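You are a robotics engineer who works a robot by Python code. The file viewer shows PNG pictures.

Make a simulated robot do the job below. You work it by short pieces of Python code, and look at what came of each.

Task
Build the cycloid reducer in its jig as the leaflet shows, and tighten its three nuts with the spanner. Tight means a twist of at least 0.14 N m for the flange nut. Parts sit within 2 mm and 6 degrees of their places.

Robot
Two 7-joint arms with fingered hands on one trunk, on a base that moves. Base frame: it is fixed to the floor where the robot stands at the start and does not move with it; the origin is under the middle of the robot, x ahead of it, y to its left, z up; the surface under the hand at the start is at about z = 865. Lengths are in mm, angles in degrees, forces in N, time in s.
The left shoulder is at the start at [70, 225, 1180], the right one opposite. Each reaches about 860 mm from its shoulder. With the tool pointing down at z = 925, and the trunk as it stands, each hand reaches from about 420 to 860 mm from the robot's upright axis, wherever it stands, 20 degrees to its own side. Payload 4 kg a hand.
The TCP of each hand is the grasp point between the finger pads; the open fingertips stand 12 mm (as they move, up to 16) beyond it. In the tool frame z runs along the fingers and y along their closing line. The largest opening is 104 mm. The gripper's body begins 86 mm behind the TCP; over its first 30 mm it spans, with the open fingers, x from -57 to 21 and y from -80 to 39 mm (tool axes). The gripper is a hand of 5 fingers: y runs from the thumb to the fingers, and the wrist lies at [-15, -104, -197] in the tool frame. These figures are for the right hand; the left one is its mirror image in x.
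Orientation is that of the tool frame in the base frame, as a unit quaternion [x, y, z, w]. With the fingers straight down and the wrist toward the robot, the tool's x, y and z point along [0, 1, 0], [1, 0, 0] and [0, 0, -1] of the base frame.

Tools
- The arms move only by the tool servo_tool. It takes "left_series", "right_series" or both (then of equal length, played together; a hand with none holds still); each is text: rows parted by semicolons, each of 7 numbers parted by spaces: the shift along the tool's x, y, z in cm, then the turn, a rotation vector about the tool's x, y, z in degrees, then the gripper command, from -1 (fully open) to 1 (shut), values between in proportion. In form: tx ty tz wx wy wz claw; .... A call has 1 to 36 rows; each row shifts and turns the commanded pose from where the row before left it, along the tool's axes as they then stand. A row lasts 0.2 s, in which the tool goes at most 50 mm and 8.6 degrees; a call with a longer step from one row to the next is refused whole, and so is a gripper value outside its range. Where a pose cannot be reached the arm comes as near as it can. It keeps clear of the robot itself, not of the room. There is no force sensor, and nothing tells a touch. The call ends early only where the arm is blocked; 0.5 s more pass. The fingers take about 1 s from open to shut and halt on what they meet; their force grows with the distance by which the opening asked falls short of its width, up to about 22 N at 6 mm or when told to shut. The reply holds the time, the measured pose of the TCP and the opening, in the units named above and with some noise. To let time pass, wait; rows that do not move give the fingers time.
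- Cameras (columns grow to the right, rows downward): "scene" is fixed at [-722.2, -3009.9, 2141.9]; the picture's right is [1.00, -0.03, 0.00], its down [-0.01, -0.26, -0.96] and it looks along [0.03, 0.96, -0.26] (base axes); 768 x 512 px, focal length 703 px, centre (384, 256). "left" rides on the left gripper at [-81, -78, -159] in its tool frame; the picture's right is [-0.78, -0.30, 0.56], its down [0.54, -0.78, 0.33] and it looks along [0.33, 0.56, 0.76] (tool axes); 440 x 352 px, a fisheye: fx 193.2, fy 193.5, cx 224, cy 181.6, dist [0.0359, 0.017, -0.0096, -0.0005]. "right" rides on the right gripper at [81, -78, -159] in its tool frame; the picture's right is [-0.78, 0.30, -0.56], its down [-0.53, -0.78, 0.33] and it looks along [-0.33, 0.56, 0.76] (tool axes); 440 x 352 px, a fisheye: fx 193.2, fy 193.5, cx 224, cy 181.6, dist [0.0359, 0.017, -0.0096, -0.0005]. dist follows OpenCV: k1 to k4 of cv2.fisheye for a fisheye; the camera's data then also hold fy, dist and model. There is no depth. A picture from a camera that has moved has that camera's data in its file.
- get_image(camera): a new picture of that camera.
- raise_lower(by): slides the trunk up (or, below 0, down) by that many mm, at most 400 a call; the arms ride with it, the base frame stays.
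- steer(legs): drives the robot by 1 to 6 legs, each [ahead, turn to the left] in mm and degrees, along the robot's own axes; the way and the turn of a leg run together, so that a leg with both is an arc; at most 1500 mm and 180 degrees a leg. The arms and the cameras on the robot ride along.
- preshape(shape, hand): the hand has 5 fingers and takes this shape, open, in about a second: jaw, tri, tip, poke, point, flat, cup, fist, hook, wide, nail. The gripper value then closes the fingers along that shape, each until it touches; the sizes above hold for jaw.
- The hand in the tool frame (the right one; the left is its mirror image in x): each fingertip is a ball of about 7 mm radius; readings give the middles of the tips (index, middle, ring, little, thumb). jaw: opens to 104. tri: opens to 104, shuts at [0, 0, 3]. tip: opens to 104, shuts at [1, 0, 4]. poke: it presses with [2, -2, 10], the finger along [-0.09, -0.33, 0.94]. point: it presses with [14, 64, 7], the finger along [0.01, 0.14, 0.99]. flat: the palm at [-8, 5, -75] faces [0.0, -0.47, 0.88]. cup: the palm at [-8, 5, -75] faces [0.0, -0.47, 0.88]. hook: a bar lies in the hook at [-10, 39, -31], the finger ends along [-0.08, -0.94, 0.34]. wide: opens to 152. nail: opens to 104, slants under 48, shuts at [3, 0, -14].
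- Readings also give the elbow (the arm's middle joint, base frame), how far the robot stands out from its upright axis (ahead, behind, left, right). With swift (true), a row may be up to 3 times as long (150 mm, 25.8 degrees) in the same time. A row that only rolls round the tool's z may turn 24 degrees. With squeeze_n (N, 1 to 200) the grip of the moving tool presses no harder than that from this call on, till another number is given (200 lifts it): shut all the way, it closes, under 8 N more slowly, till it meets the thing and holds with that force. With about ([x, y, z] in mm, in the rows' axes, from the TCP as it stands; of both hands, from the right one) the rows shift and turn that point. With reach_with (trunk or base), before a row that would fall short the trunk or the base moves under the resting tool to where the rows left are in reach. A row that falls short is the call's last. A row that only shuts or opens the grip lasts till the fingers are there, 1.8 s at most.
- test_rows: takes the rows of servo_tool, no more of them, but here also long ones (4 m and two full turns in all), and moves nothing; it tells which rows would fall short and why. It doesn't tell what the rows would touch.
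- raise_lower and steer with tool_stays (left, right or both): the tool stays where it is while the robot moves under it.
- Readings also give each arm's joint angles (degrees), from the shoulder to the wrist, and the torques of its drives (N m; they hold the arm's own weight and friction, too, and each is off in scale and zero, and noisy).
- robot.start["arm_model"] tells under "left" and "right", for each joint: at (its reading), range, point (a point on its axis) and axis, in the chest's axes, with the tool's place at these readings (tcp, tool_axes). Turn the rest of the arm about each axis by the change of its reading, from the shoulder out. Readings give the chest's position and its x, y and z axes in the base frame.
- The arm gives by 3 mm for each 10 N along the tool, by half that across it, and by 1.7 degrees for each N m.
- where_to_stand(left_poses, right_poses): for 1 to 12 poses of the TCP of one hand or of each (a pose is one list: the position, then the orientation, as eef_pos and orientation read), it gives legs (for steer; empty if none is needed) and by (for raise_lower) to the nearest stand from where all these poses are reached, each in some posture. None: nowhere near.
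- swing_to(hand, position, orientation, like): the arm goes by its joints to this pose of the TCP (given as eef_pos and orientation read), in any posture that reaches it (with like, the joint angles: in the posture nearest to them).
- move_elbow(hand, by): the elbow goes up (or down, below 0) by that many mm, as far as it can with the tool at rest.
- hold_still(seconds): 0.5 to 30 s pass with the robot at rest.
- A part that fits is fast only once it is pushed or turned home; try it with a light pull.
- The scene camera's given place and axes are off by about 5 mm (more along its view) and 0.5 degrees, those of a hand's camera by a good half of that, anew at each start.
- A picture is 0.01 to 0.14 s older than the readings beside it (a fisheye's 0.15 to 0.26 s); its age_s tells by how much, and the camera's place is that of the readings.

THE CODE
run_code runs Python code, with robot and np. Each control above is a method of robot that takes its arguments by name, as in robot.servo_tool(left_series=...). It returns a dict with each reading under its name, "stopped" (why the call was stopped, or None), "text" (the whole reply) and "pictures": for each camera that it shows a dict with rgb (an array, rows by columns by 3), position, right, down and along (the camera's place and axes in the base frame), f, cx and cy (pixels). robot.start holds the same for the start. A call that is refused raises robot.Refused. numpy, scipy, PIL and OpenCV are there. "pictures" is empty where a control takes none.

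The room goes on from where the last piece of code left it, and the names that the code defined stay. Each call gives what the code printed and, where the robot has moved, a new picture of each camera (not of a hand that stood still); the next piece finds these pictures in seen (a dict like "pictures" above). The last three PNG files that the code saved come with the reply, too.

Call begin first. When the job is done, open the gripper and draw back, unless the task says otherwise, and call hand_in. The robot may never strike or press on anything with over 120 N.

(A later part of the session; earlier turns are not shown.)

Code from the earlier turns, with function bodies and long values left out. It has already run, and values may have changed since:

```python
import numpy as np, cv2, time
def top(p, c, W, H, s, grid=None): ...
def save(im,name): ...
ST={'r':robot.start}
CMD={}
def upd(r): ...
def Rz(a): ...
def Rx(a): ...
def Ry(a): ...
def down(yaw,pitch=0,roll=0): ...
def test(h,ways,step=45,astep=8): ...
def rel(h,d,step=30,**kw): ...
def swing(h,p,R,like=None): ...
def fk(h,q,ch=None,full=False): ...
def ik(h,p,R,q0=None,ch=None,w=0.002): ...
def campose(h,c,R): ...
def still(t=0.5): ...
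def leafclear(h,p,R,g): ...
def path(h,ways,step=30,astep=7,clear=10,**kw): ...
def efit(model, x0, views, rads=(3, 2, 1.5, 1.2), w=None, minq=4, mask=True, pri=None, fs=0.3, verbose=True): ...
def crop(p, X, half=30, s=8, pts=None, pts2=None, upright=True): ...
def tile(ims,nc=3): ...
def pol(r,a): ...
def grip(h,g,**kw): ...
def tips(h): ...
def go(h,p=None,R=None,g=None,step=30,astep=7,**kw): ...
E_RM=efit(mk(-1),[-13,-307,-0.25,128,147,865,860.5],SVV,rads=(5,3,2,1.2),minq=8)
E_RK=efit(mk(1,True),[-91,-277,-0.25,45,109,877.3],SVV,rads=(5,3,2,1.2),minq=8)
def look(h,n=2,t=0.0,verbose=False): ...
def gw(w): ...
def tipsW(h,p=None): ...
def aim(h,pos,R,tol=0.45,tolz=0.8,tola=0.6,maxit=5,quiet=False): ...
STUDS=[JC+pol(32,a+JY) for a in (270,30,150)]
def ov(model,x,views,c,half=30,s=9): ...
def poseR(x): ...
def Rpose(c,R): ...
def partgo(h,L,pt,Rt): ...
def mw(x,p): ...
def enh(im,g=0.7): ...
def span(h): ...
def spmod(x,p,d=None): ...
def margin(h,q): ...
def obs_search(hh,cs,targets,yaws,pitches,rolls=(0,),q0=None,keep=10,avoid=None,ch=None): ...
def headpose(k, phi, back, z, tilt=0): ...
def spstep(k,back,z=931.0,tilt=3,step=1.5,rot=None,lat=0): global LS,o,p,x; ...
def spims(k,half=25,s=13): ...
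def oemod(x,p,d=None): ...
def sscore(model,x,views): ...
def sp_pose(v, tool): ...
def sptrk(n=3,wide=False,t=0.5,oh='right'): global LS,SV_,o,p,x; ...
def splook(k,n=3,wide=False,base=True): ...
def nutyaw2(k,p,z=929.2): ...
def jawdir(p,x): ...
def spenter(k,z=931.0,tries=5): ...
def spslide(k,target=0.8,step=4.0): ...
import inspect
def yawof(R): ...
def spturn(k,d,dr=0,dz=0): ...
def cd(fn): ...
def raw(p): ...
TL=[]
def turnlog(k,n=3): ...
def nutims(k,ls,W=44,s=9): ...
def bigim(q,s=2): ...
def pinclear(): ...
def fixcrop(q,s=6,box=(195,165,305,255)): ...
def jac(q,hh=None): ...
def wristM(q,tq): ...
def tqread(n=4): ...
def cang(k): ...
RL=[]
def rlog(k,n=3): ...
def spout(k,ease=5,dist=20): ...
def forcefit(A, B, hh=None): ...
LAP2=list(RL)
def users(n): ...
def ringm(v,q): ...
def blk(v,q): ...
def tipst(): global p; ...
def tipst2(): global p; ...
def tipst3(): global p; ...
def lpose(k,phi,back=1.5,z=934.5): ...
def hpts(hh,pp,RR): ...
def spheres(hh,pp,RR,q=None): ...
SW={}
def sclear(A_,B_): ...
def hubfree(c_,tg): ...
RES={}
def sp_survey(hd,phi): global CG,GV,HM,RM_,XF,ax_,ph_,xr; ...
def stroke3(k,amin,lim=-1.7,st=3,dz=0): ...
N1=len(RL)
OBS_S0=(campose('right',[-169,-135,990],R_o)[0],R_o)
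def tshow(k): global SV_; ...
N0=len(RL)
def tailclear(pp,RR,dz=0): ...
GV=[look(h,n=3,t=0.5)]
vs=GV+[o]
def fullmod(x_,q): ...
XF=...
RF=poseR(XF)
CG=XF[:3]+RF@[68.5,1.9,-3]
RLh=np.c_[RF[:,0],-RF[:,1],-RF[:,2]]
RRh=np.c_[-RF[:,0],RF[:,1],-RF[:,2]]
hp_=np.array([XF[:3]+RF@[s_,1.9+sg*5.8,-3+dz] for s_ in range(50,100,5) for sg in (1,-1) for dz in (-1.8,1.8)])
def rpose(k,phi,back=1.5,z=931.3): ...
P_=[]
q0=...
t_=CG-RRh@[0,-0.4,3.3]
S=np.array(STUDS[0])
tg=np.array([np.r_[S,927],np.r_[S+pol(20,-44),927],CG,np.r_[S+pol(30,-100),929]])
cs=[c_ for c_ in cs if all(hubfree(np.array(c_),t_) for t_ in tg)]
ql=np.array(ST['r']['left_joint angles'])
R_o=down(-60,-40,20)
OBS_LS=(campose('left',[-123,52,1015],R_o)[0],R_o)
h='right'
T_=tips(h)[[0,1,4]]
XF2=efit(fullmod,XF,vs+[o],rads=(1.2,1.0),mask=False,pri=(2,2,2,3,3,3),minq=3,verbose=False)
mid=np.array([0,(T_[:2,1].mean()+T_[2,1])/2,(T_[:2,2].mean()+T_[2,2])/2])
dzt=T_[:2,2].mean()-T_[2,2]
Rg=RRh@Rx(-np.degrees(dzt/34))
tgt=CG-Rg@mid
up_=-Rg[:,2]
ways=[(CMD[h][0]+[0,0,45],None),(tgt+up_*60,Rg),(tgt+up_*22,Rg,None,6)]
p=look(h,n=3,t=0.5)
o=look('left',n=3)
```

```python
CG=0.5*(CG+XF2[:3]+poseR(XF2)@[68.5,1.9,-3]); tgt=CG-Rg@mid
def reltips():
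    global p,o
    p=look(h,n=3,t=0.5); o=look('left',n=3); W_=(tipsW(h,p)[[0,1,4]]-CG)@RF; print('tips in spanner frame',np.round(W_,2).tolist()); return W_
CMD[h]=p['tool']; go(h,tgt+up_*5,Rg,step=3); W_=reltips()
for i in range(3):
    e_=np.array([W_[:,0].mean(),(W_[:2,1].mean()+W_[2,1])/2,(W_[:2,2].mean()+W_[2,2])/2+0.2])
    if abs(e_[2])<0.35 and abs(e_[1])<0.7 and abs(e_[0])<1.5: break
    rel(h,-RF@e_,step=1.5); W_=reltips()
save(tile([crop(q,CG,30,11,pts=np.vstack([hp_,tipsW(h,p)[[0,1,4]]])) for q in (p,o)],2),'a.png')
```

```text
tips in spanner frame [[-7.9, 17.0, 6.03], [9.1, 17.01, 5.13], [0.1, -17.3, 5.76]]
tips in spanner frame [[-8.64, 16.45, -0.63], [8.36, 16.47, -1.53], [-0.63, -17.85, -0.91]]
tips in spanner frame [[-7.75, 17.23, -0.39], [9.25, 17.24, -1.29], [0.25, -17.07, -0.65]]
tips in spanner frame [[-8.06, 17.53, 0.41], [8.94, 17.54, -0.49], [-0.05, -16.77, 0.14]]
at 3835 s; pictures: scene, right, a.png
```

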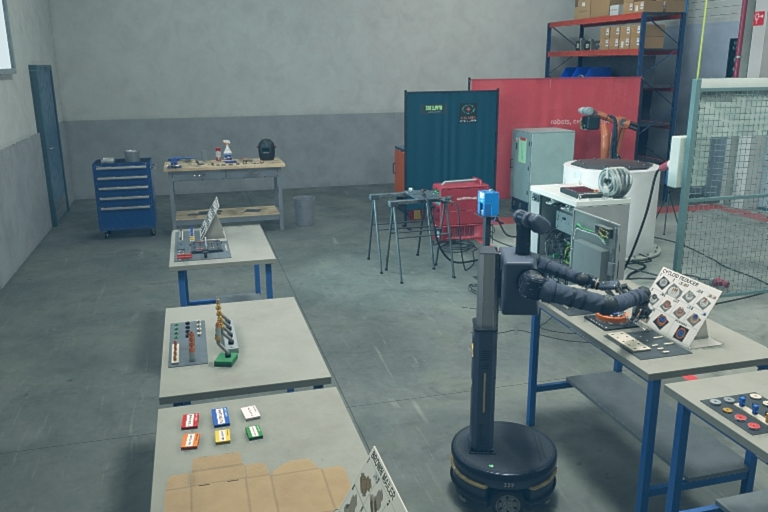

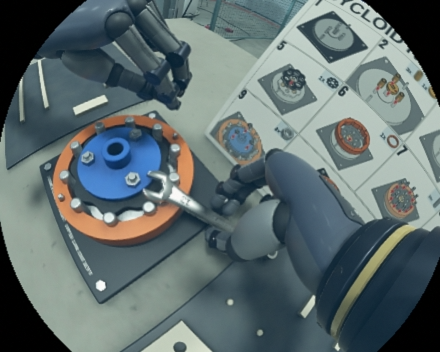

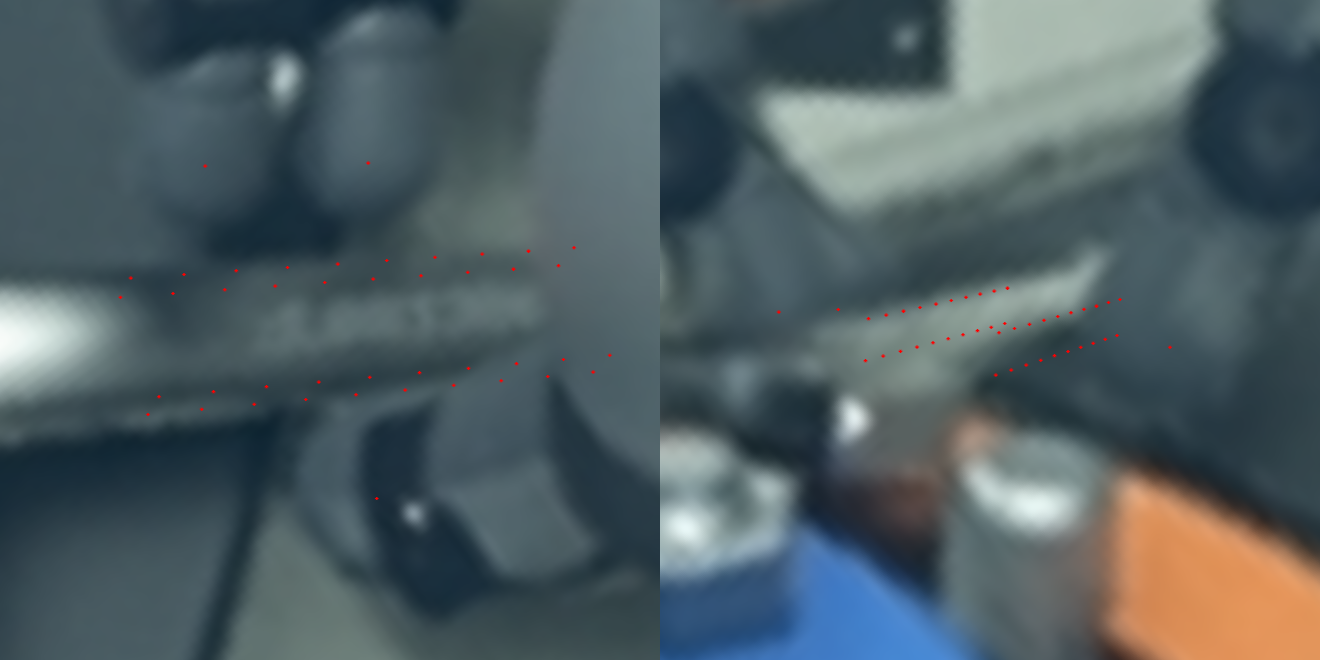

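```python
grip(h,1,squeeze_n=5); W_=reltips(); print(span(h),tips(h)[[0,1,4]].tolist())
assert span(h)>22.5
a_,R_t=p['tool']; CMD[h]=p['tool']; GP=np.array([0,(tips(h)[[0,1],1].mean()+tips(h)[4,1])/2,(R_t.T@(CG-a_))[2]]); SV0=np.r_[R_t.T@(XF[:3]-a_),0,0]; print(GP,SV0)
LS=(SV0[:3],R_t.T@RF); PHI=-58.0
pt,Rt=headpose(0,PHI,22,943,0.5); pp_,RR_=partgo(h,LS,pt,Rt)
path(h,[(a_+[0,0,16],None,None,3),(pp_,RR_,None,4)],astep=3)
print(span(h)); SV_=SV0.copy(); SV_[3]=1; b,l=splook(0,wide=True); print('nut',nutyaw2(0,p))
save(tile(spims(0,30,10),2),'a.png')
```

```text
tips in spanner frame [[-8.26, 13.62, 0.52], [8.34, 13.03, 0.11], [-0.15, -12.18, 0.74]]
25.799999999999997 [[8.2, 11.7, 3.3], [-8.4, 11.1, 3.7], [0.1, -14.1, 2.8]]
[ 0.   -1.35  3.67] [68.213 -3.793  0.744  0.     0.   ]
25.799999999999997
back 21.8 lat -4.25 z 940.4 tilt [-2.1 -1.9] phi 299.4 v [67.9  0.   3.2  0.6  0.4] s 9.4 span 25.8
nut (15.7, 1.8)
at 3840 s; pictures: scene, right, a.png
```

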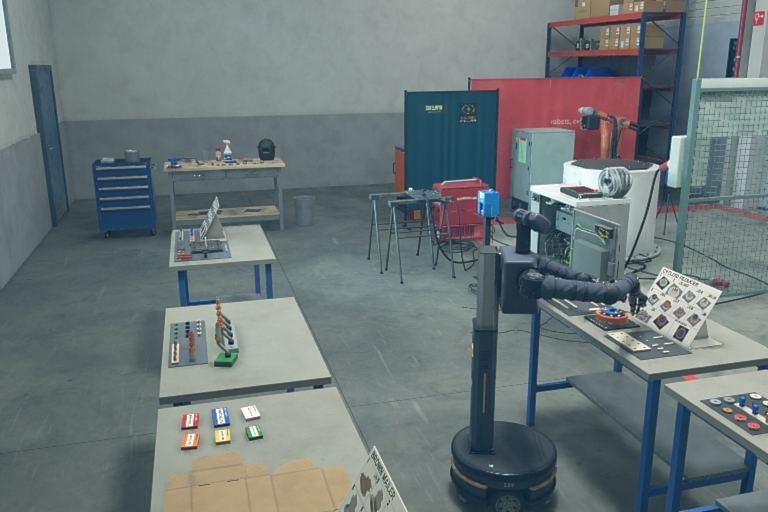

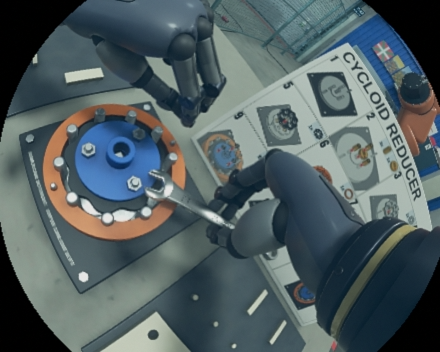

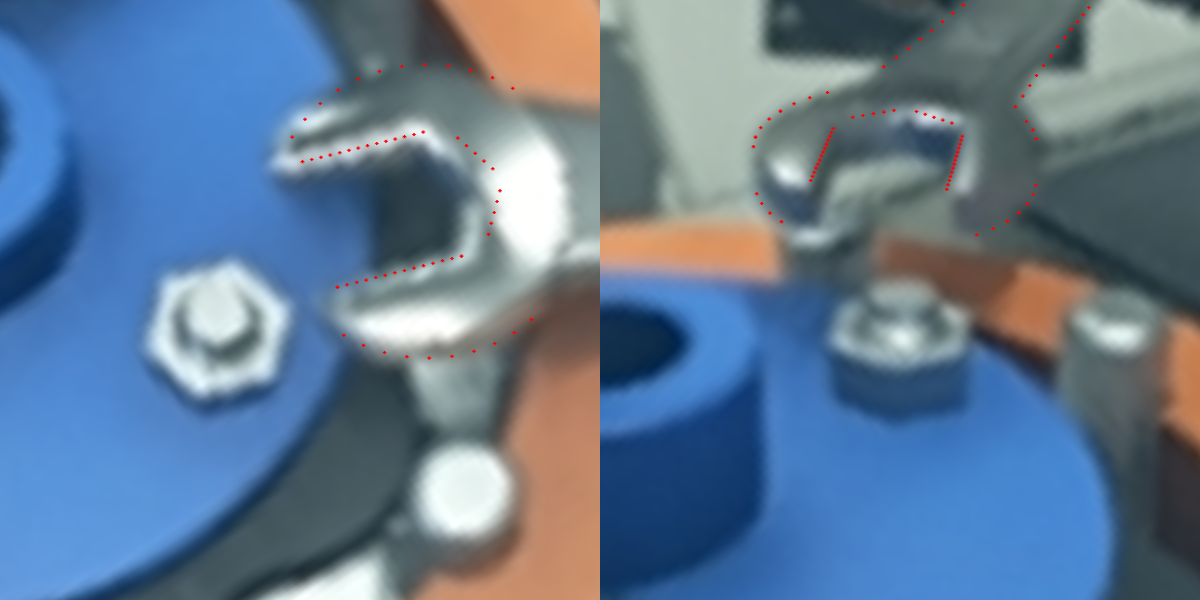

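```python
PHI=-58.5
spstep(0,22,z=934,rot=True,step=2.5)
b,l=spstep(0,20,z=931.5,step=2)
save(tile(spims(0,25,13),2),'a.png')
```

```text
back 23.3 lat 0.26 z 933.4 tilt [-2.1 -2. ] phi 301.4 v [68.  -0.   3.4  0.6  0.2] s 9.6 span 25.8
back 16.5 lat -0.19 z 932.0 tilt [-1.2 -2. ] phi 302.3 v [70.7 -1.   2.5  1.   0.2] s 10.4 span 25.8
at 3843 s; pictures: scene, right, a.png
```

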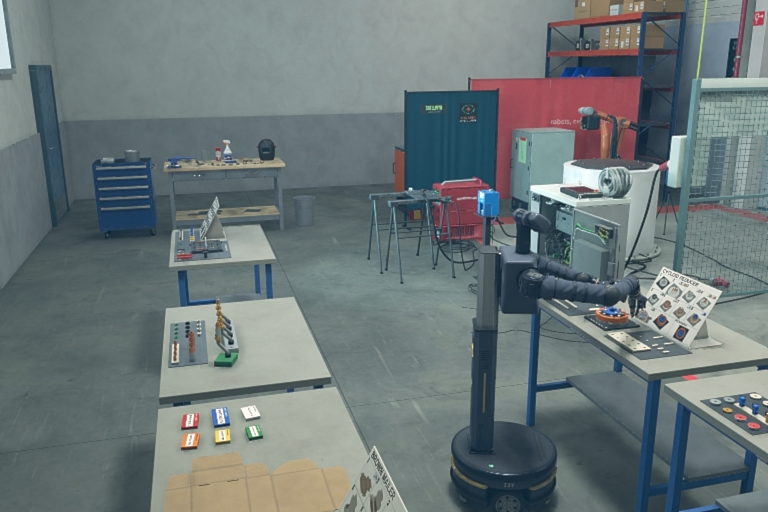

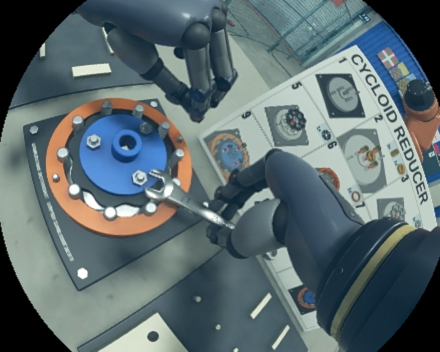

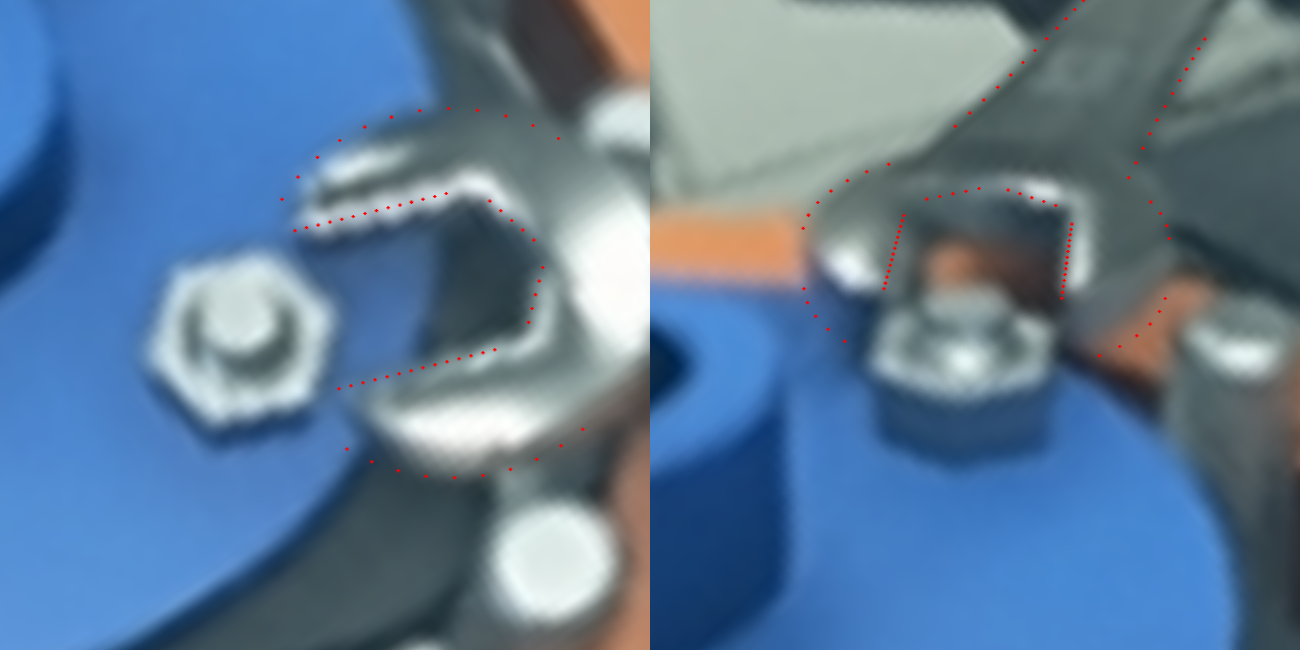

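```python
print(spslide(0,target=0.5))
a_,R_t=p['tool']; print('stud in tool',np.round(R_t.T@(np.r_[STUDS[0],929.3]-a_),1),pinclear(),tips(h)[[0,1,4]].tolist())
save(tile(spims(0,25,13),2),'a.png')
```

```text
back 16.4 lat -0.10 z 932.3 tilt [-1.  -1.8] phi 302.2 v [70.7 -1.1  2.3  1.   0.1] s 10.0 span 25.8
back 12.9 lat 3.84 z 935.2 tilt [ 1.2 -1.5] phi 305.5 v [69.6 -4.1 -0.2  1.9  1. ] s 7.8 span 24.9
back 9.2 lat 2.64 z 935.9 tilt [ 2.5 -1.4] phi 303.7 v [69.7 -2.1 -1.7  2.6  0.8] s 8.8 span 24.9
back 7.0 lat 0.62 z 935.4 tilt [ 1.6 -2.2] phi 302.3 v [68.2 -1.  -0.2  2.7  0.4] s 8.3 span 25.0
back 3.1 lat -2.29 z 932.3 tilt [-0.6 -2.1] phi 299.8 v [69.   1.8  2.   1.5  0.1] s 5.6 span 8.9
back 3.1 lat -2.29 z 932.5 tilt [-0.8 -0.9] phi 298.9 v [67.2  2.7  1.4  0.4  0.1] s 5.7 span 8.9
BLOCKED
False
stud in tool [69.8 -0.1  4.5] (array([31.1, 47.9, 43.6]), array([930.4, 931.4, 931.3])) [[9.2, 5.1, 4.1], [-8.8, 4.1, 3.3], [-0.1, -3.8, 3.1]]
at 3850 s; pictures: scene, right, a.png
```

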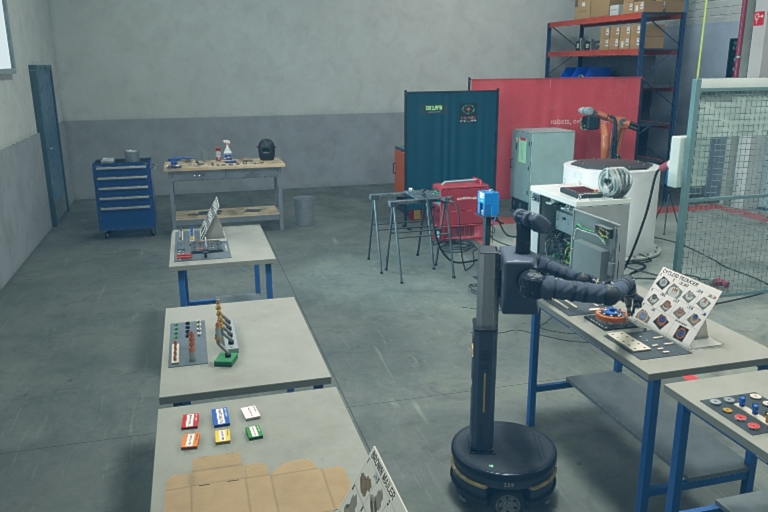

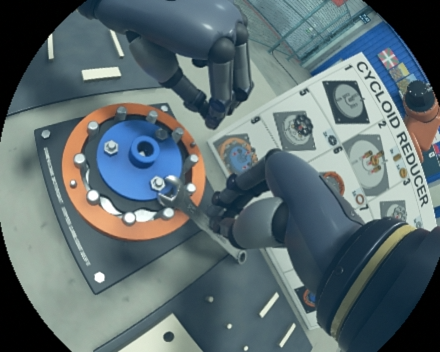

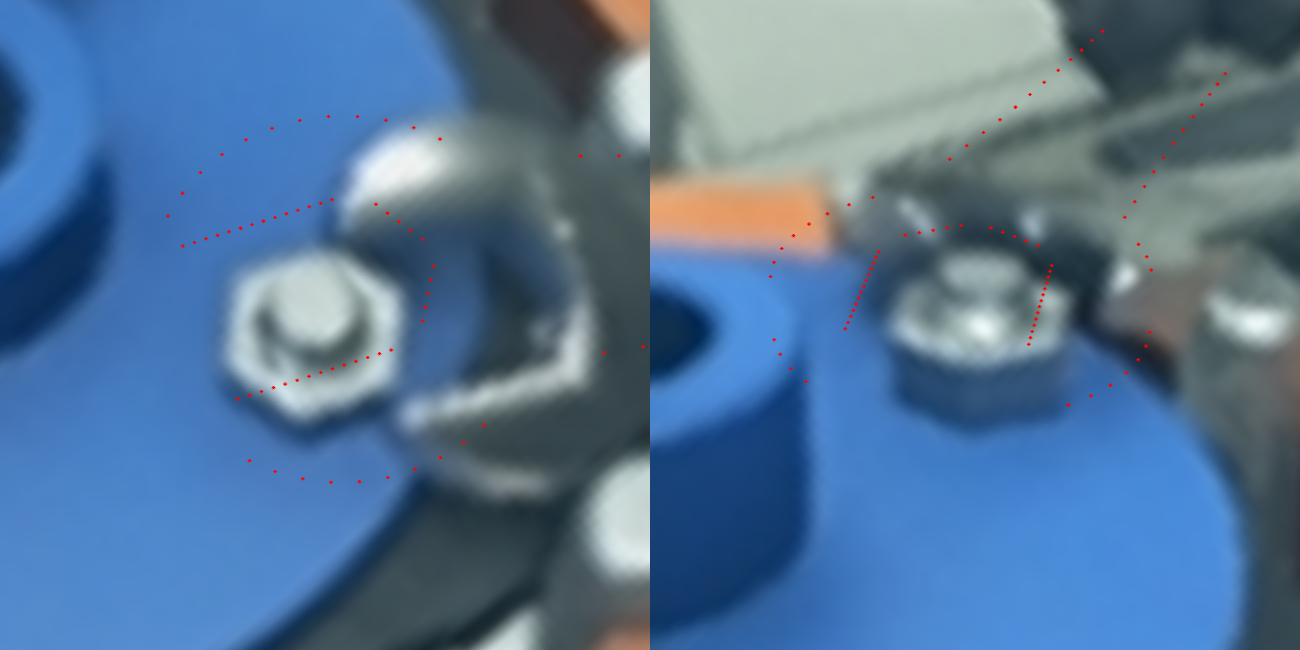

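```python
rel('right',[0,0,35],step=8)
path('right',[(OBS_S0[0]+[0,-10,50],OBS_S0[1]),OBS_S0],step=20,astep=5)
h='left'; sptrk.__defaults__=(3,False,0.5,'right')
ST0=[L for L in TL if L['k']==0][0]; c0,R0c=ST0['p']['cmd']; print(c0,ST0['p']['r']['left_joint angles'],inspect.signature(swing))
SEQ0=RL[N0:N0+30]; print([round(s_[0],1) for s_ in SEQ0])
S=np.r_[STUDS[0],0]
ways=[(CMD[h][0]+[0,0,15],None),(S+Rz(6)@(c0-S)+[0,0,45],Rz(6)@R0c),(S+Rz(6)@(c0-S)+[0,0,25],Rz(6)@R0c)]; print(test(h,ways)[:100])
path(h,ways,step=15,astep=5); spturn(0,-3); spturn(0,-3); still(); print(ST['r']['left_joint angles'])
```

```text
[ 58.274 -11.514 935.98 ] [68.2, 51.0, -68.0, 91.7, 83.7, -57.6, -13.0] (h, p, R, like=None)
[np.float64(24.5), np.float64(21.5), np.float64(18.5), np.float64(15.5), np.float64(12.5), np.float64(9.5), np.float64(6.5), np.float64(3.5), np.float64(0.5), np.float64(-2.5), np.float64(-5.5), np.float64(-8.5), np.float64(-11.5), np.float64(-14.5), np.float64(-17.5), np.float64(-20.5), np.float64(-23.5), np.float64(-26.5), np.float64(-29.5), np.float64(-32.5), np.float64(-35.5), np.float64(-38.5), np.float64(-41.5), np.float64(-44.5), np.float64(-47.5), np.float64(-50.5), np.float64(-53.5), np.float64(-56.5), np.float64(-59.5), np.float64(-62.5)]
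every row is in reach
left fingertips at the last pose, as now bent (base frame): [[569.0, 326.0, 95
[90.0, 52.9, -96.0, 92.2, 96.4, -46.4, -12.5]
at 3860 s; pictures: scene, right, left
```

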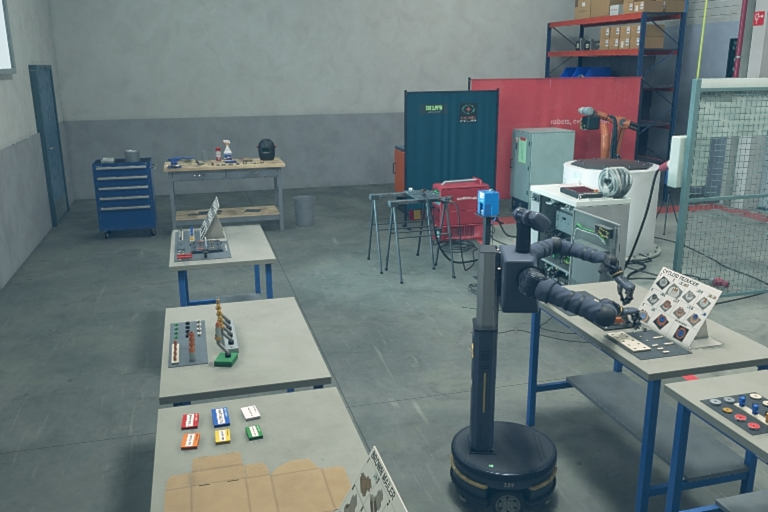

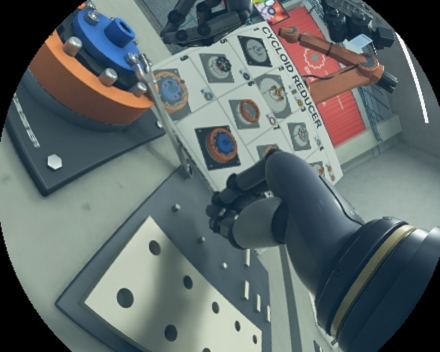

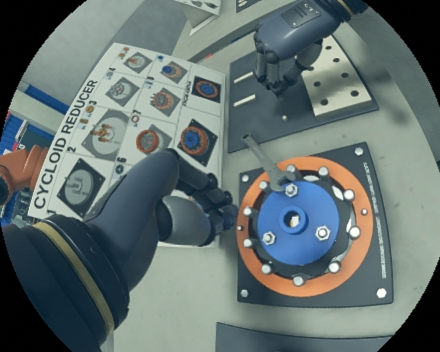

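```python
e0=ST0['p']['r']['left_elbow']; print(e0,ST['r']['left_elbow'])
upd(robot.move_elbow(hand='left',by=float(e0[2]+12-ST['r']['left_elbow'][2]))); print(ST['r']['left_joint angles'])
spturn(0,6); spturn(0,-3); spturn(0,-3)
import io,contextlib
NB=len(RL)
with contextlib.redirect_stdout(io.StringIO()):
    rlog(0,2)
    for i in range(29): spturn(0,-3); rlog(0,2)
BASE0=RL[NB:]
for A_,B_ in zip(BASE0,SEQ0):
    Jv_,Jw_=jac(B_[1]); dt=B_[2]-A_[2]; sg=np.array([.4,.6,.25,.5,.1,.15,.05])
    dw=dt+0.62*Jv_[:,2]   # take out the spanner's weight
    Fy=(Jv_[:,1]/sg)@(dw/sg)/np.sum((Jv_[:,1]/sg)**2)
    print('%.1f %.1f Mx empty %.2f real %.2f dM %.2f | Fy %.1f twist %.3f | dq %.0f'%(A_[0],B_[0],A_[4][0],B_[4][0],B_[4][0]-A_[4][0],Fy,Fy*.068,abs(A_[1]-B_[1]).max()))
```

```text
[280.7, 617.2, 1107.7] [283.7, 621.0, 1186.6]
[69.8, 51.1, -67.0, 92.2, 84.2, -59.8, -12.4]
24.5 24.5 Mx empty -0.95 real -1.03 dM -0.08 | Fy 0.2 twist 0.011 | dq 2
21.5 21.5 Mx empty -0.98 real -0.98 dM 0.00 | Fy -0.7 twist -0.049 | dq 3
18.5 18.5 Mx empty -0.92 real -1.19 dM -0.26 | Fy 0.6 twist 0.040 | dq 3
15.5 15.5 Mx empty -0.93 real -1.18 dM -0.25 | Fy 1.1 twist 0.076 | dq 4
12.5 12.5 Mx empty -0.90 real -1.17 dM -0.27 | Fy 1.6 twist 0.109 | dq 4
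9.5 9.5 Mx empty -0.86 real -1.18 dM -0.31 | Fy 1.3 twist 0.091 | dq 3
6.5 6.5 Mx empty -0.88 real -1.16 dM -0.28 | Fy 1.7 twist 0.114 | dq 3
3.5 3.5 Mx empty -0.84 real -1.08 dM -0.24 | Fy 1.6 twist 0.106 | dq 3
0.5 0.5 Mx empty -0.85 real -1.17 dM -0.32 | Fy 1.8 twist 0.120 | dq 3
-2.5 -2.5 Mx empty -0.81 real -1.18 dM -0.38 | Fy 1.8 twist 0.124 | dq 3
-5.5 -5.5 Mx empty -0.82 real -1.10 dM -0.28 | Fy 2.2 twist 0.151 | dq 3
-8.5 -8.5 Mx empty -0.78 real -1.14 dM -0.36 | Fy 2.6 twist 0.174 | dq 3
-11.5 -11.5 Mx empty -0.74 real -1.16 dM -0.42 | Fy 2.0 twist 0.139 | dq 3
-14.5 -14.5 Mx empty -0.76 real -1.17 dM -0.41 | Fy 1.5 twist 0.101 | dq 3
-17.5 -17.5 Mx empty -0.73 real -1.24 dM -0.51 | Fy 2.2 twist 0.147 | dq 3
-20.5 -20.5 Mx empty -0.67 real -1.15 dM -0.48 | Fy 2.5 twist 0.171 | dq 2
-23.5 -23.5 Mx empty -0.73 real -1.21 dM -0.48 | Fy 2.4 twist 0.163 | dq 4
-26.5 -26.5 Mx empty -0.70 real -1.09 dM -0.40 | Fy 1.6 twist 0.110 | dq 4
-29.5 -29.5 Mx empty -0.72 real -1.15 dM -0.44 | Fy 2.2 twist 0.150 | dq 4
-32.5 -32.5 Mx empty -0.67 real -1.15 dM -0.48 | Fy 2.5 twist 0.170 | dq 2
-35.5 -35.5 Mx empty -0.67 real -1.17 dM -0.50 | Fy 2.8 twist 0.188 | dq 2
-38.5 -38.5 Mx empty -0.68 real -1.21 dM -0.53 | Fy 2.6 twist 0.178 | dq 2
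-41.5 -41.5 Mx empty -0.69 real -1.22 dM -0.54 | Fy 2.7 twist 0.187 | dq 2
-44.5 -44.5 Mx empty -0.67 real -1.26 dM -0.59 | Fy 2.9 twist 0.199 | dq 2
-47.5 -47.5 Mx empty -0.68 real -1.24 dM -0.56 | Fy 2.6 twist 0.176 | dq 2
-50.5 -50.5 Mx empty -0.72 real -1.32 dM -0.60 | Fy 2.6 twist 0.180 | dq 2
-53.5 -53.5 Mx empty -0.68 real -1.35 dM -0.67 | Fy 3.1 twist 0.211 | dq 2
-56.5 -56.5 Mx empty -0.67 real -1.36 dM -0.69 | Fy 2.9 twist 0.200 | dq 2
-59.5 -59.5 Mx empty -0.70 real -1.41 dM -0.71 | Fy 3.3 twist 0.227 | dq 2
-62.5 -62.5 Mx empty -0.73 real -1.51 dM -0.78 | Fy 3.6 twist 0.247 | dq 2
at 3922 s; pictures: scene, left
```

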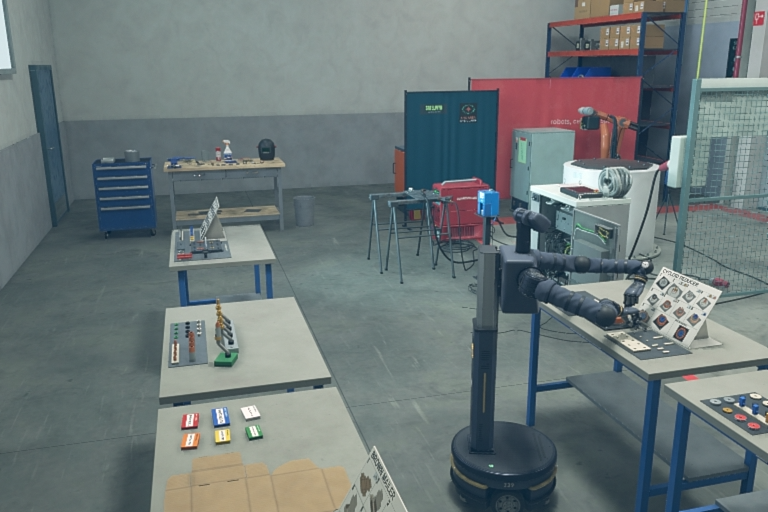

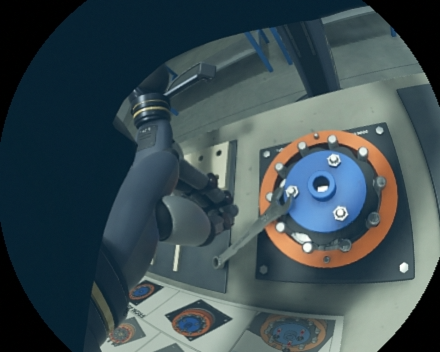

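```python
def wfit(A_,B_):
    Jv_,Jw_=jac(B_[1]); J=np.c_[Jv_,Jw_]; dw=B_[2]-A_[2]+0.62*Jv_[:,2]; sg=np.array([.35,.5,.25,.4,.08,.12,.04]); pr=np.array([2,10,1.5,.03,.06,.05])
    Hh=(J/sg[:,None]).T@(J/sg[:,None])+np.diag(1/pr**2); C_=np.linalg.inv(Hh); w=C_@((J/sg[:,None]).T@(dw/sg)); g_=np.array([0,.068,0,0,0,1.])
    return w,g_@w,np.sqrt(g_@C_@g_)
def replay(k,L0,SEQ,dzup=25):
    c0,R0c=L0['p']['cmd']; S=np.r_[STUDS[k],0]; a0=np.degrees(np.arctan2(*(c0[:2]-S[:2])[::-1])); Q=Rz(SEQ[0][0]+6-a0)
    st=S+Q@(c0-S)+[0,0,dzup]; y0=yawof(CMD[h][1]); y1=yawof(Q@R0c); c,Rc=CMD[h]
    ways=[(c+[0,0,15],None)]+[(c*(1-f_)+st*f_+[0,0,15],Rz((y1-y0)*f_)@Rc) for f_ in (.25,.5,.75)]+[(st+[0,0,15],Q@R0c),(st,Q@R0c)]
    path(h,ways,step=15,astep=6); spturn(k,-3); spturn(k,-3)
    e0=fk(h,SEQ[0][1],full=True)[2][3][2]; e1=fk(h,np.array(ST['r']['left_joint angles']),full=True)[2][3][2]
    if abs(e0+12-e1)>8: upd(robot.move_elbow(hand='left',by=float(e0+12-e1))); spturn(k,6); spturn(k,-3); spturn(k,-3)
    n_=len(RL)
    with contextlib.redirect_stdout(io.StringIO()):
        rlog(k,2)
        for s_ in SEQ[1:]: spturn(k,s_[0]-cang(k)); rlog(k,2)
    return RL[n_:]
def report(BS,SEQ):
    for A_,B_ in zip(BS,SEQ):
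        w,t_,sd=wfit(A_,B_); print('%.1f dMx %.2f F'%(B_[0],B_[4][0]-A_[4][0]),np.round(w[:3],1),'twist %.2f +- %.2f dq %.0f'%(t_,sd,abs(A_[1]-B_[1]).max()))
print('S0'); report(BASE0[::3]+BASE0[-2:],SEQ0[::3]+SEQ0[-2:])
SEQ1=RL[N1:N1+22]; BASE1=replay(1,[L for L in TL if L['k']==1][0],SEQ1); print('S1'); report(BASE1,SEQ1)
```

```text
S0
24.5 dMx -0.08 F [-0.   0.  -0.1] twist 0.00 +- 0.06 dq 2
15.5 dMx -0.25 F [-1.5  0.8  0.1] twist 0.07 +- 0.06 dq 4
6.5 dMx -0.28 F [-0.8  1.1 -0.2] twist 0.05 +- 0.06 dq 3
-2.5 dMx -0.38 F [-0.8  1.8  0.5] twist 0.11 +- 0.05 dq 3
-11.5 dMx -0.42 F [-0.5  1.9  0.1] twist 0.10 +- 0.05 dq 3
-20.5 dMx -0.48 F [-1.1  2.5  0.5] twist 0.16 +- 0.05 dq 2
-29.5 dMx -0.44 F [-0.9  2.1  0.2] twist 0.13 +- 0.05 dq 4
-38.5 dMx -0.53 F [-2.9  2.6 -0. ] twist 0.16 +- 0.05 dq 2
-47.5 dMx -0.56 F [-1.6  2.7 -0. ] twist 0.18 +- 0.05 dq 2
-56.5 dMx -0.69 F [-2.   3.1 -0.5] twist 0.21 +- 0.05 dq 2
-59.5 dMx -0.71 F [-0.4  3.4 -0. ] twist 0.23 +- 0.05 dq 2
-62.5 dMx -0.78 F [-1.2  4.   0.2] twist 0.29 +- 0.05 dq 2
S1
117.8 dMx -0.03 F [-1.4  0.   0. ] twist 0.01 +- 0.06 dq 16
114.8 dMx -0.06 F [ 0.1  0.1 -0.2] twist 0.01 +- 0.06 dq 16
111.8 dMx -0.24 F [ 0.3  0.9 -0. ] twist 0.08 +- 0.06 dq 15
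108.8 dMx -0.18 F [0.3 0.7 0.4] twist 0.08 +- 0.06 dq 16
105.8 dMx -0.27 F [-1.   1.  -0.1] twist 0.07 +- 0.06 dq 16
102.8 dMx -0.32 F [-0.4  1.3  0.2] twist 0.09 +- 0.06 dq 16
99.8 dMx -0.22 F [-0.1  0.6  0. ] twist 0.05 +- 0.06 dq 16
96.8 dMx -0.27 F [-1.   1.   0.4] twist 0.05 +- 0.06 dq 16
93.8 dMx -0.42 F [-2.   1.5  0.1] twist 0.11 +- 0.06 dq 16
90.8 dMx -0.38 F [-1.3  1.3  0.2] twist 0.08 +- 0.06 dq 16
87.8 dMx -0.48 F [-1.7  1.5 -0. ] twist 0.11 +- 0.06 dq 16
84.8 dMx -0.48 F [-0.7  1.4  0. ] twist 0.09 +- 0.06 dq 16
81.8 dMx -0.32 F [ 0.1  0.5 -0.3] twist 0.04 +- 0.06 dq 16
78.8 dMx -0.60 F [-1.7  1.4 -0.6] twist 0.09 +- 0.06 dq 16
75.8 dMx -0.65 F [-2.   2.3  0.5] twist 0.14 +- 0.06 dq 16
72.8 dMx -0.54 F [-1.1  1.4  0. ] twist 0.10 +- 0.06 dq 16
69.8 dMx -0.68 F [ 0.2  1.8 -0.5] twist 0.11 +- 0.06 dq 16
66.8 dMx -0.66 F [ 0.6  1.6 -0.4] twist 0.09 +- 0.06 dq 16
63.8 dMx -0.77 F [-0.7  2.4  0.1] twist 0.16 +- 0.06 dq 16
60.8 dMx -0.78 F [-0.5  2.1 -0.5] twist 0.12 +- 0.06 dq 16
57.8 dMx -0.83 F [-0.2  2.1 -0.8] twist 0.16 +- 0.06 dq 15
54.8 dMx -0.91 F [-0.4  2.5 -0.4] twist 0.18 +- 0.06 dq 15
at 3979 s; pictures: scene, left
```

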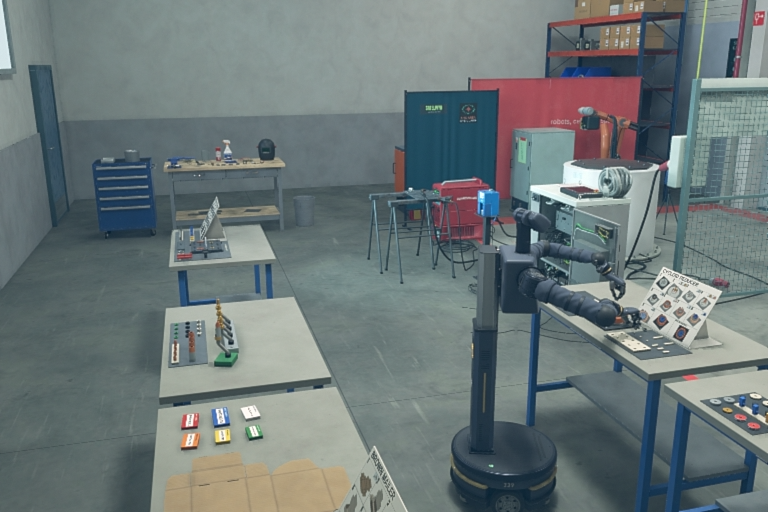

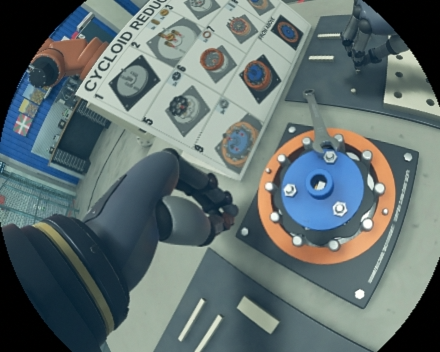

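```python
i0=[i for i,s_ in enumerate(LAP2) if abs(s_[0]-112.0)<0.3][0]; SEQ2=LAP2[i0+1:i0+25]; print([round(s_[0]) for s_ in SEQ2])
L2_=[L for L in TL if L['k']==2 and abs(L['angc']-88)<0.3][0]
BASE2=replay(2,L2_,SEQ2); print('S2'); report(BASE2,SEQ2)
```

```text
[110, 108, 106, 104, 102, 100, 97, 94, 91, 88, 85, 82, 79, 76, 73, 70, 67, 64, 61, 58, 55, 52, 49, 46]
S2
110.0 dMx -0.06 F [ 0.2 -0.3 -0. ] twist -0.03 +- 0.06 dq 6
108.0 dMx -0.11 F [ 0.5 -0.1 -0.4] twist -0.02 +- 0.06 dq 6
106.0 dMx -0.23 F [-0.4  0.6 -0.1] twist 0.04 +- 0.06 dq 6
104.0 dMx -0.46 F [ 1.1  1.8 -0. ] twist 0.11 +- 0.06 dq 5
102.0 dMx -0.34 F [ 0.9  0.8 -0.7] twist 0.03 +- 0.06 dq 5
100.0 dMx -0.39 F [0.4 1.6 0. ] twist 0.09 +- 0.06 dq 5
97.0 dMx -0.46 F [ 0.4  1.7 -0.4] twist 0.09 +- 0.06 dq 6
94.0 dMx -0.40 F [ 1.9  1.5 -0.1] twist 0.08 +- 0.06 dq 6
91.0 dMx -0.46 F [ 0.9  1.7 -0.4] twist 0.11 +- 0.06 dq 6
88.0 dMx -0.45 F [ 0.2  1.6 -0.4] twist 0.10 +- 0.06 dq 6
85.0 dMx -0.46 F [-0.5  2.1  0. ] twist 0.13 +- 0.06 dq 6
82.0 dMx -0.49 F [-0.2  2.3  0.6] twist 0.14 +- 0.06 dq 6
79.0 dMx -0.54 F [-0.3  2.3  0.2] twist 0.16 +- 0.06 dq 6
76.0 dMx -0.62 F [ 0.2  2.5 -0.4] twist 0.16 +- 0.06 dq 6
73.0 dMx -0.66 F [-1.3  2.7  0.4] twist 0.20 +- 0.06 dq 6
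70.0 dMx -0.71 F [-1.6  3.4  0.7] twist 0.22 +- 0.06 dq 6
67.0 dMx -0.94 F [-1.2  4.1  0. ] twist 0.27 +- 0.06 dq 6
64.0 dMx -0.79 F [-0.7  4.1  0.8] twist 0.28 +- 0.06 dq 8
61.0 dMx -0.79 F [-1.4  4.1  0.5] twist 0.29 +- 0.06 dq 8
58.0 dMx -0.85 F [-0.2  4.4  0.8] twist 0.30 +- 0.07 dq 8
55.0 dMx -0.86 F [-0.6  4.5  0.8] twist 0.32 +- 0.07 dq 8
52.0 dMx -0.94 F [-0.7  4.7  1.3] twist 0.33 +- 0.07 dq 8
49.0 dMx -1.06 F [-0.7  6.1  1.8] twist 0.43 +- 0.07 dq 8
46.0 dMx -1.06 F [-0.2  5.7  1.4] twist 0.42 +- 0.07 dq 8
at 4030 s; pictures: scene, left
```

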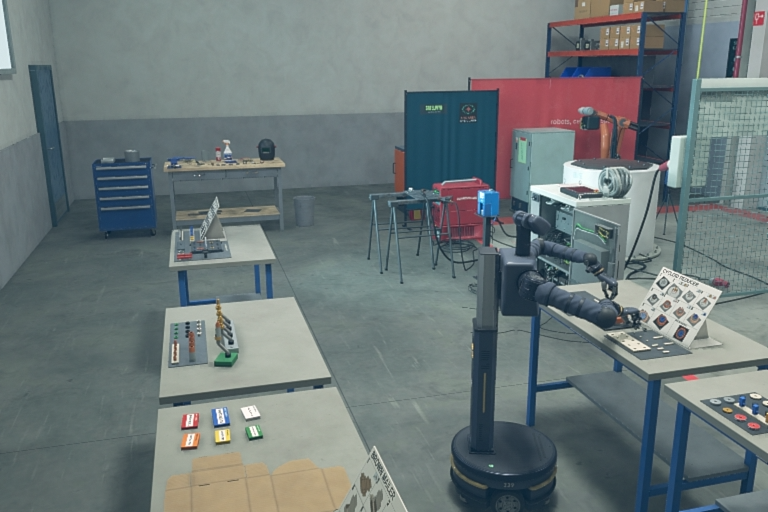

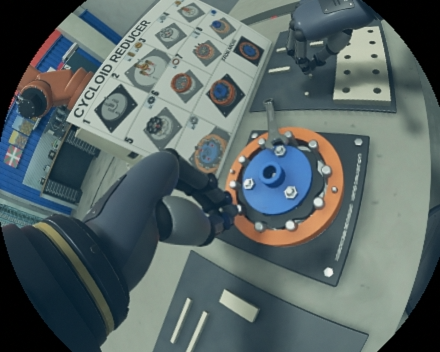

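```python
SEQ=SEQ1[-8:]; L0=[L for L in TL if L['k']==1 and abs(L['angc']-54.8)<0.3][0]; k=1
c0,R0c=L0['p']['cmd']; S=np.r_[STUDS[k],0]; Q=Rz(SEQ[0][0]-54.8); st=S+Q@(c0-S)+[0,0,15]
path(h,[(CMD[h][0]+[0,0,12],None),(st+[0,0,20],Q@R0c),(st,Q@R0c)],step=15,astep=6)
for it in range(4):
    q_=np.array(ST['r']['left_joint angles']); e0=fk(h,SEQ[0][1],full=True)[2][3][2]; e1=fk(h,q_,full=True)[2][3][2]; print(q_,SEQ[0][1],round(e0-e1))
    if abs(q_-SEQ[0][1]).max()<3.5: break
    upd(robot.move_elbow(hand='left',by=float(np.sign(SEQ[0][1][0]-q_[0])*max(5,abs(SEQ[0][1][0]-q_[0])*3.3))))
spturn(k,6); spturn(k,-3); spturn(k,-3); n_=len(RL)
with contextlib.redirect_stdout(io.StringIO()):
    rlog(k,2)
    for s_ in SEQ[1:]: spturn(k,s_[0]-cang(k)); rlog(k,2)
report(RL[n_:],SEQ)
```

```text
[ 86.   64.3 -91.4 113.8  53.6 -65.   61. ] [ 64.   62.4 -68.9 113.1  47.3 -69.8  56.1] -56
[ 58.9  60.9 -58.2 113.8  48.5 -75.5  52. ] [ 64.   62.4 -68.9 113.1  47.3 -69.8  56.1] 14
[ 64.2  62.1 -64.7 113.8  49.7 -73.3  54. ] [ 64.   62.4 -68.9 113.1  47.3 -69.8  56.1] -1
[ 64.1  62.2 -64.6 113.8  49.8 -73.3  54. ] [ 64.   62.4 -68.9 113.1  47.3 -69.8  56.1] -1
75.8 dMx -0.62 F [-2.7  2.9  0.5] twist 0.20 +- 0.06 dq 5
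72.8 dMx -0.48 F [-1.9  2.4  0.7] twist 0.16 +- 0.06 dq 5
69.8 dMx -0.67 F [-0.5  2.9  0.2] twist 0.19 +- 0.06 dq 5
66.8 dMx -0.60 F [-0.   2.6 -0.1] twist 0.18 +- 0.06 dq 5
63.8 dMx -0.72 F [-1.2  3.5  0.9] twist 0.25 +- 0.06 dq 5
60.8 dMx -0.73 F [-0.9  3.  -0.2] twist 0.18 +- 0.06 dq 5
57.8 dMx -0.82 F [-1.   3.9  0.5] twist 0.28 +- 0.06 dq 5
54.8 dMx -0.88 F [-1.   4.2  0.1] twist 0.30 +- 0.06 dq 5
at 4054 s; pictures: scene, left
```

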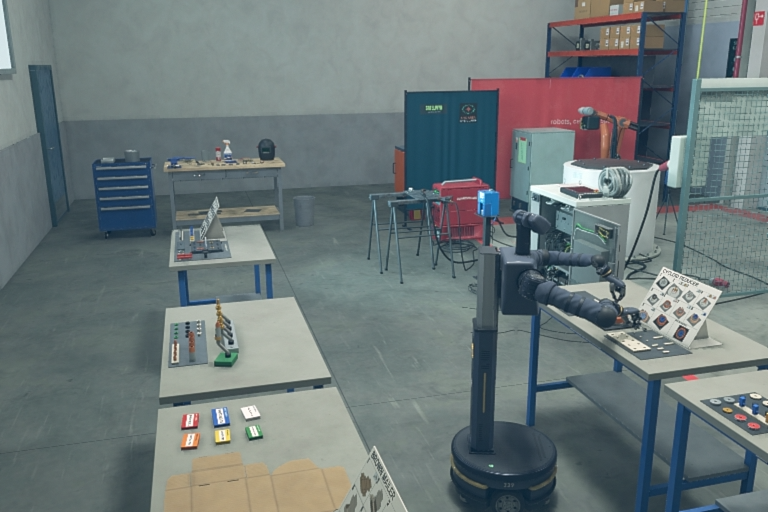

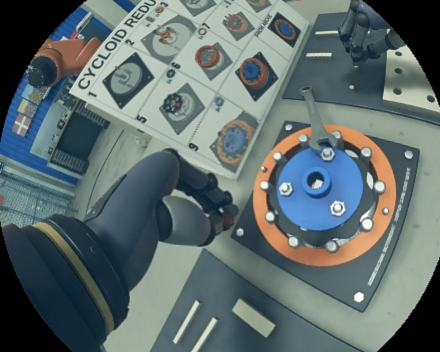

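```python
def lean_survey(hd0,phi0):
    global GV,vs,XF,RF,CG,o,RRh,hp_
    GV=[]
    for cpos,yw in (([-50,-40,1130],-20),([-20,-30,1130],-60)):
        pp_,RR_=campose('left',cpos,down(yw)); path('left',[([*CMD['left'][0][:2],max(971,CMD['left'][0][2])],None),(pp_,RR_)],step=20); GV.append(look('left',n=3,t=0.5))
    o=look('right',n=3); vs=GV+[o]; best=None
    for dx in (-3,0,3):
      for dy in (-3,0,3):
        for dph in (-4,0,4):
            xx=efit(fullmod,Rpose(np.array(hd0,float)+[dx,dy,0],Rz(phi0+dph)@Ry(20.5)),GV,rads=(2.5,1.5,1.0),mask=False,pri=(4,4,2,3,3,3),minq=3,verbose=False); s_=sscore(fullmod,xx,vs)
            if best is None or s_>best[0]: best=(s_,xx)
    XF=efit(fullmod,best[1],vs,rads=(1.2,1.0),mask=False,pri=(2,2,2,3,3,3),minq=3,verbose=False); RF=poseR(XF); CG=XF[:3]+RF@[68.5,1.9,-3]
    print(np.round(XF,1),round(best[0],1),'CG',np.round(CG,1),'ring',np.round(XF[:3]+RF@[150,1.9,1.4],1),'roll %.1f'%np.degrees(np.arcsin(RF[2,1])))
    RRh=np.c_[-RF[:,0],RF[:,1],-RF[:,2]]; hp_=np.array([XF[:3]+RF@[s_,1.9+sg*5.8,-3+dz] for s_ in range(50,100,5) for sg in (1,-1) for dz in (-1.8,1.8)])
    save(tile(ov(fullmod,XF,vs,XF[:3]+RF@[15,0,0],35,7)+ov(fullmod,XF,vs,XF[:3]+RF@[130,0,0],35,7),3),'a.png')
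lean_survey([6,-53,929],-62)
save(enh(top(GV[0],np.array([30,-100,900.]),200,200,4,grid=20)),'b.png')
```

```text
[  4.3 -51.6 929.6  18.5   9.7 -59.6] 11.7 CG [  38.1 -104.8  902.4] ring [  77.6 -171.7  877.4] roll 1.0
at 4058 s; pictures: scene, left, a.png, b.png
```

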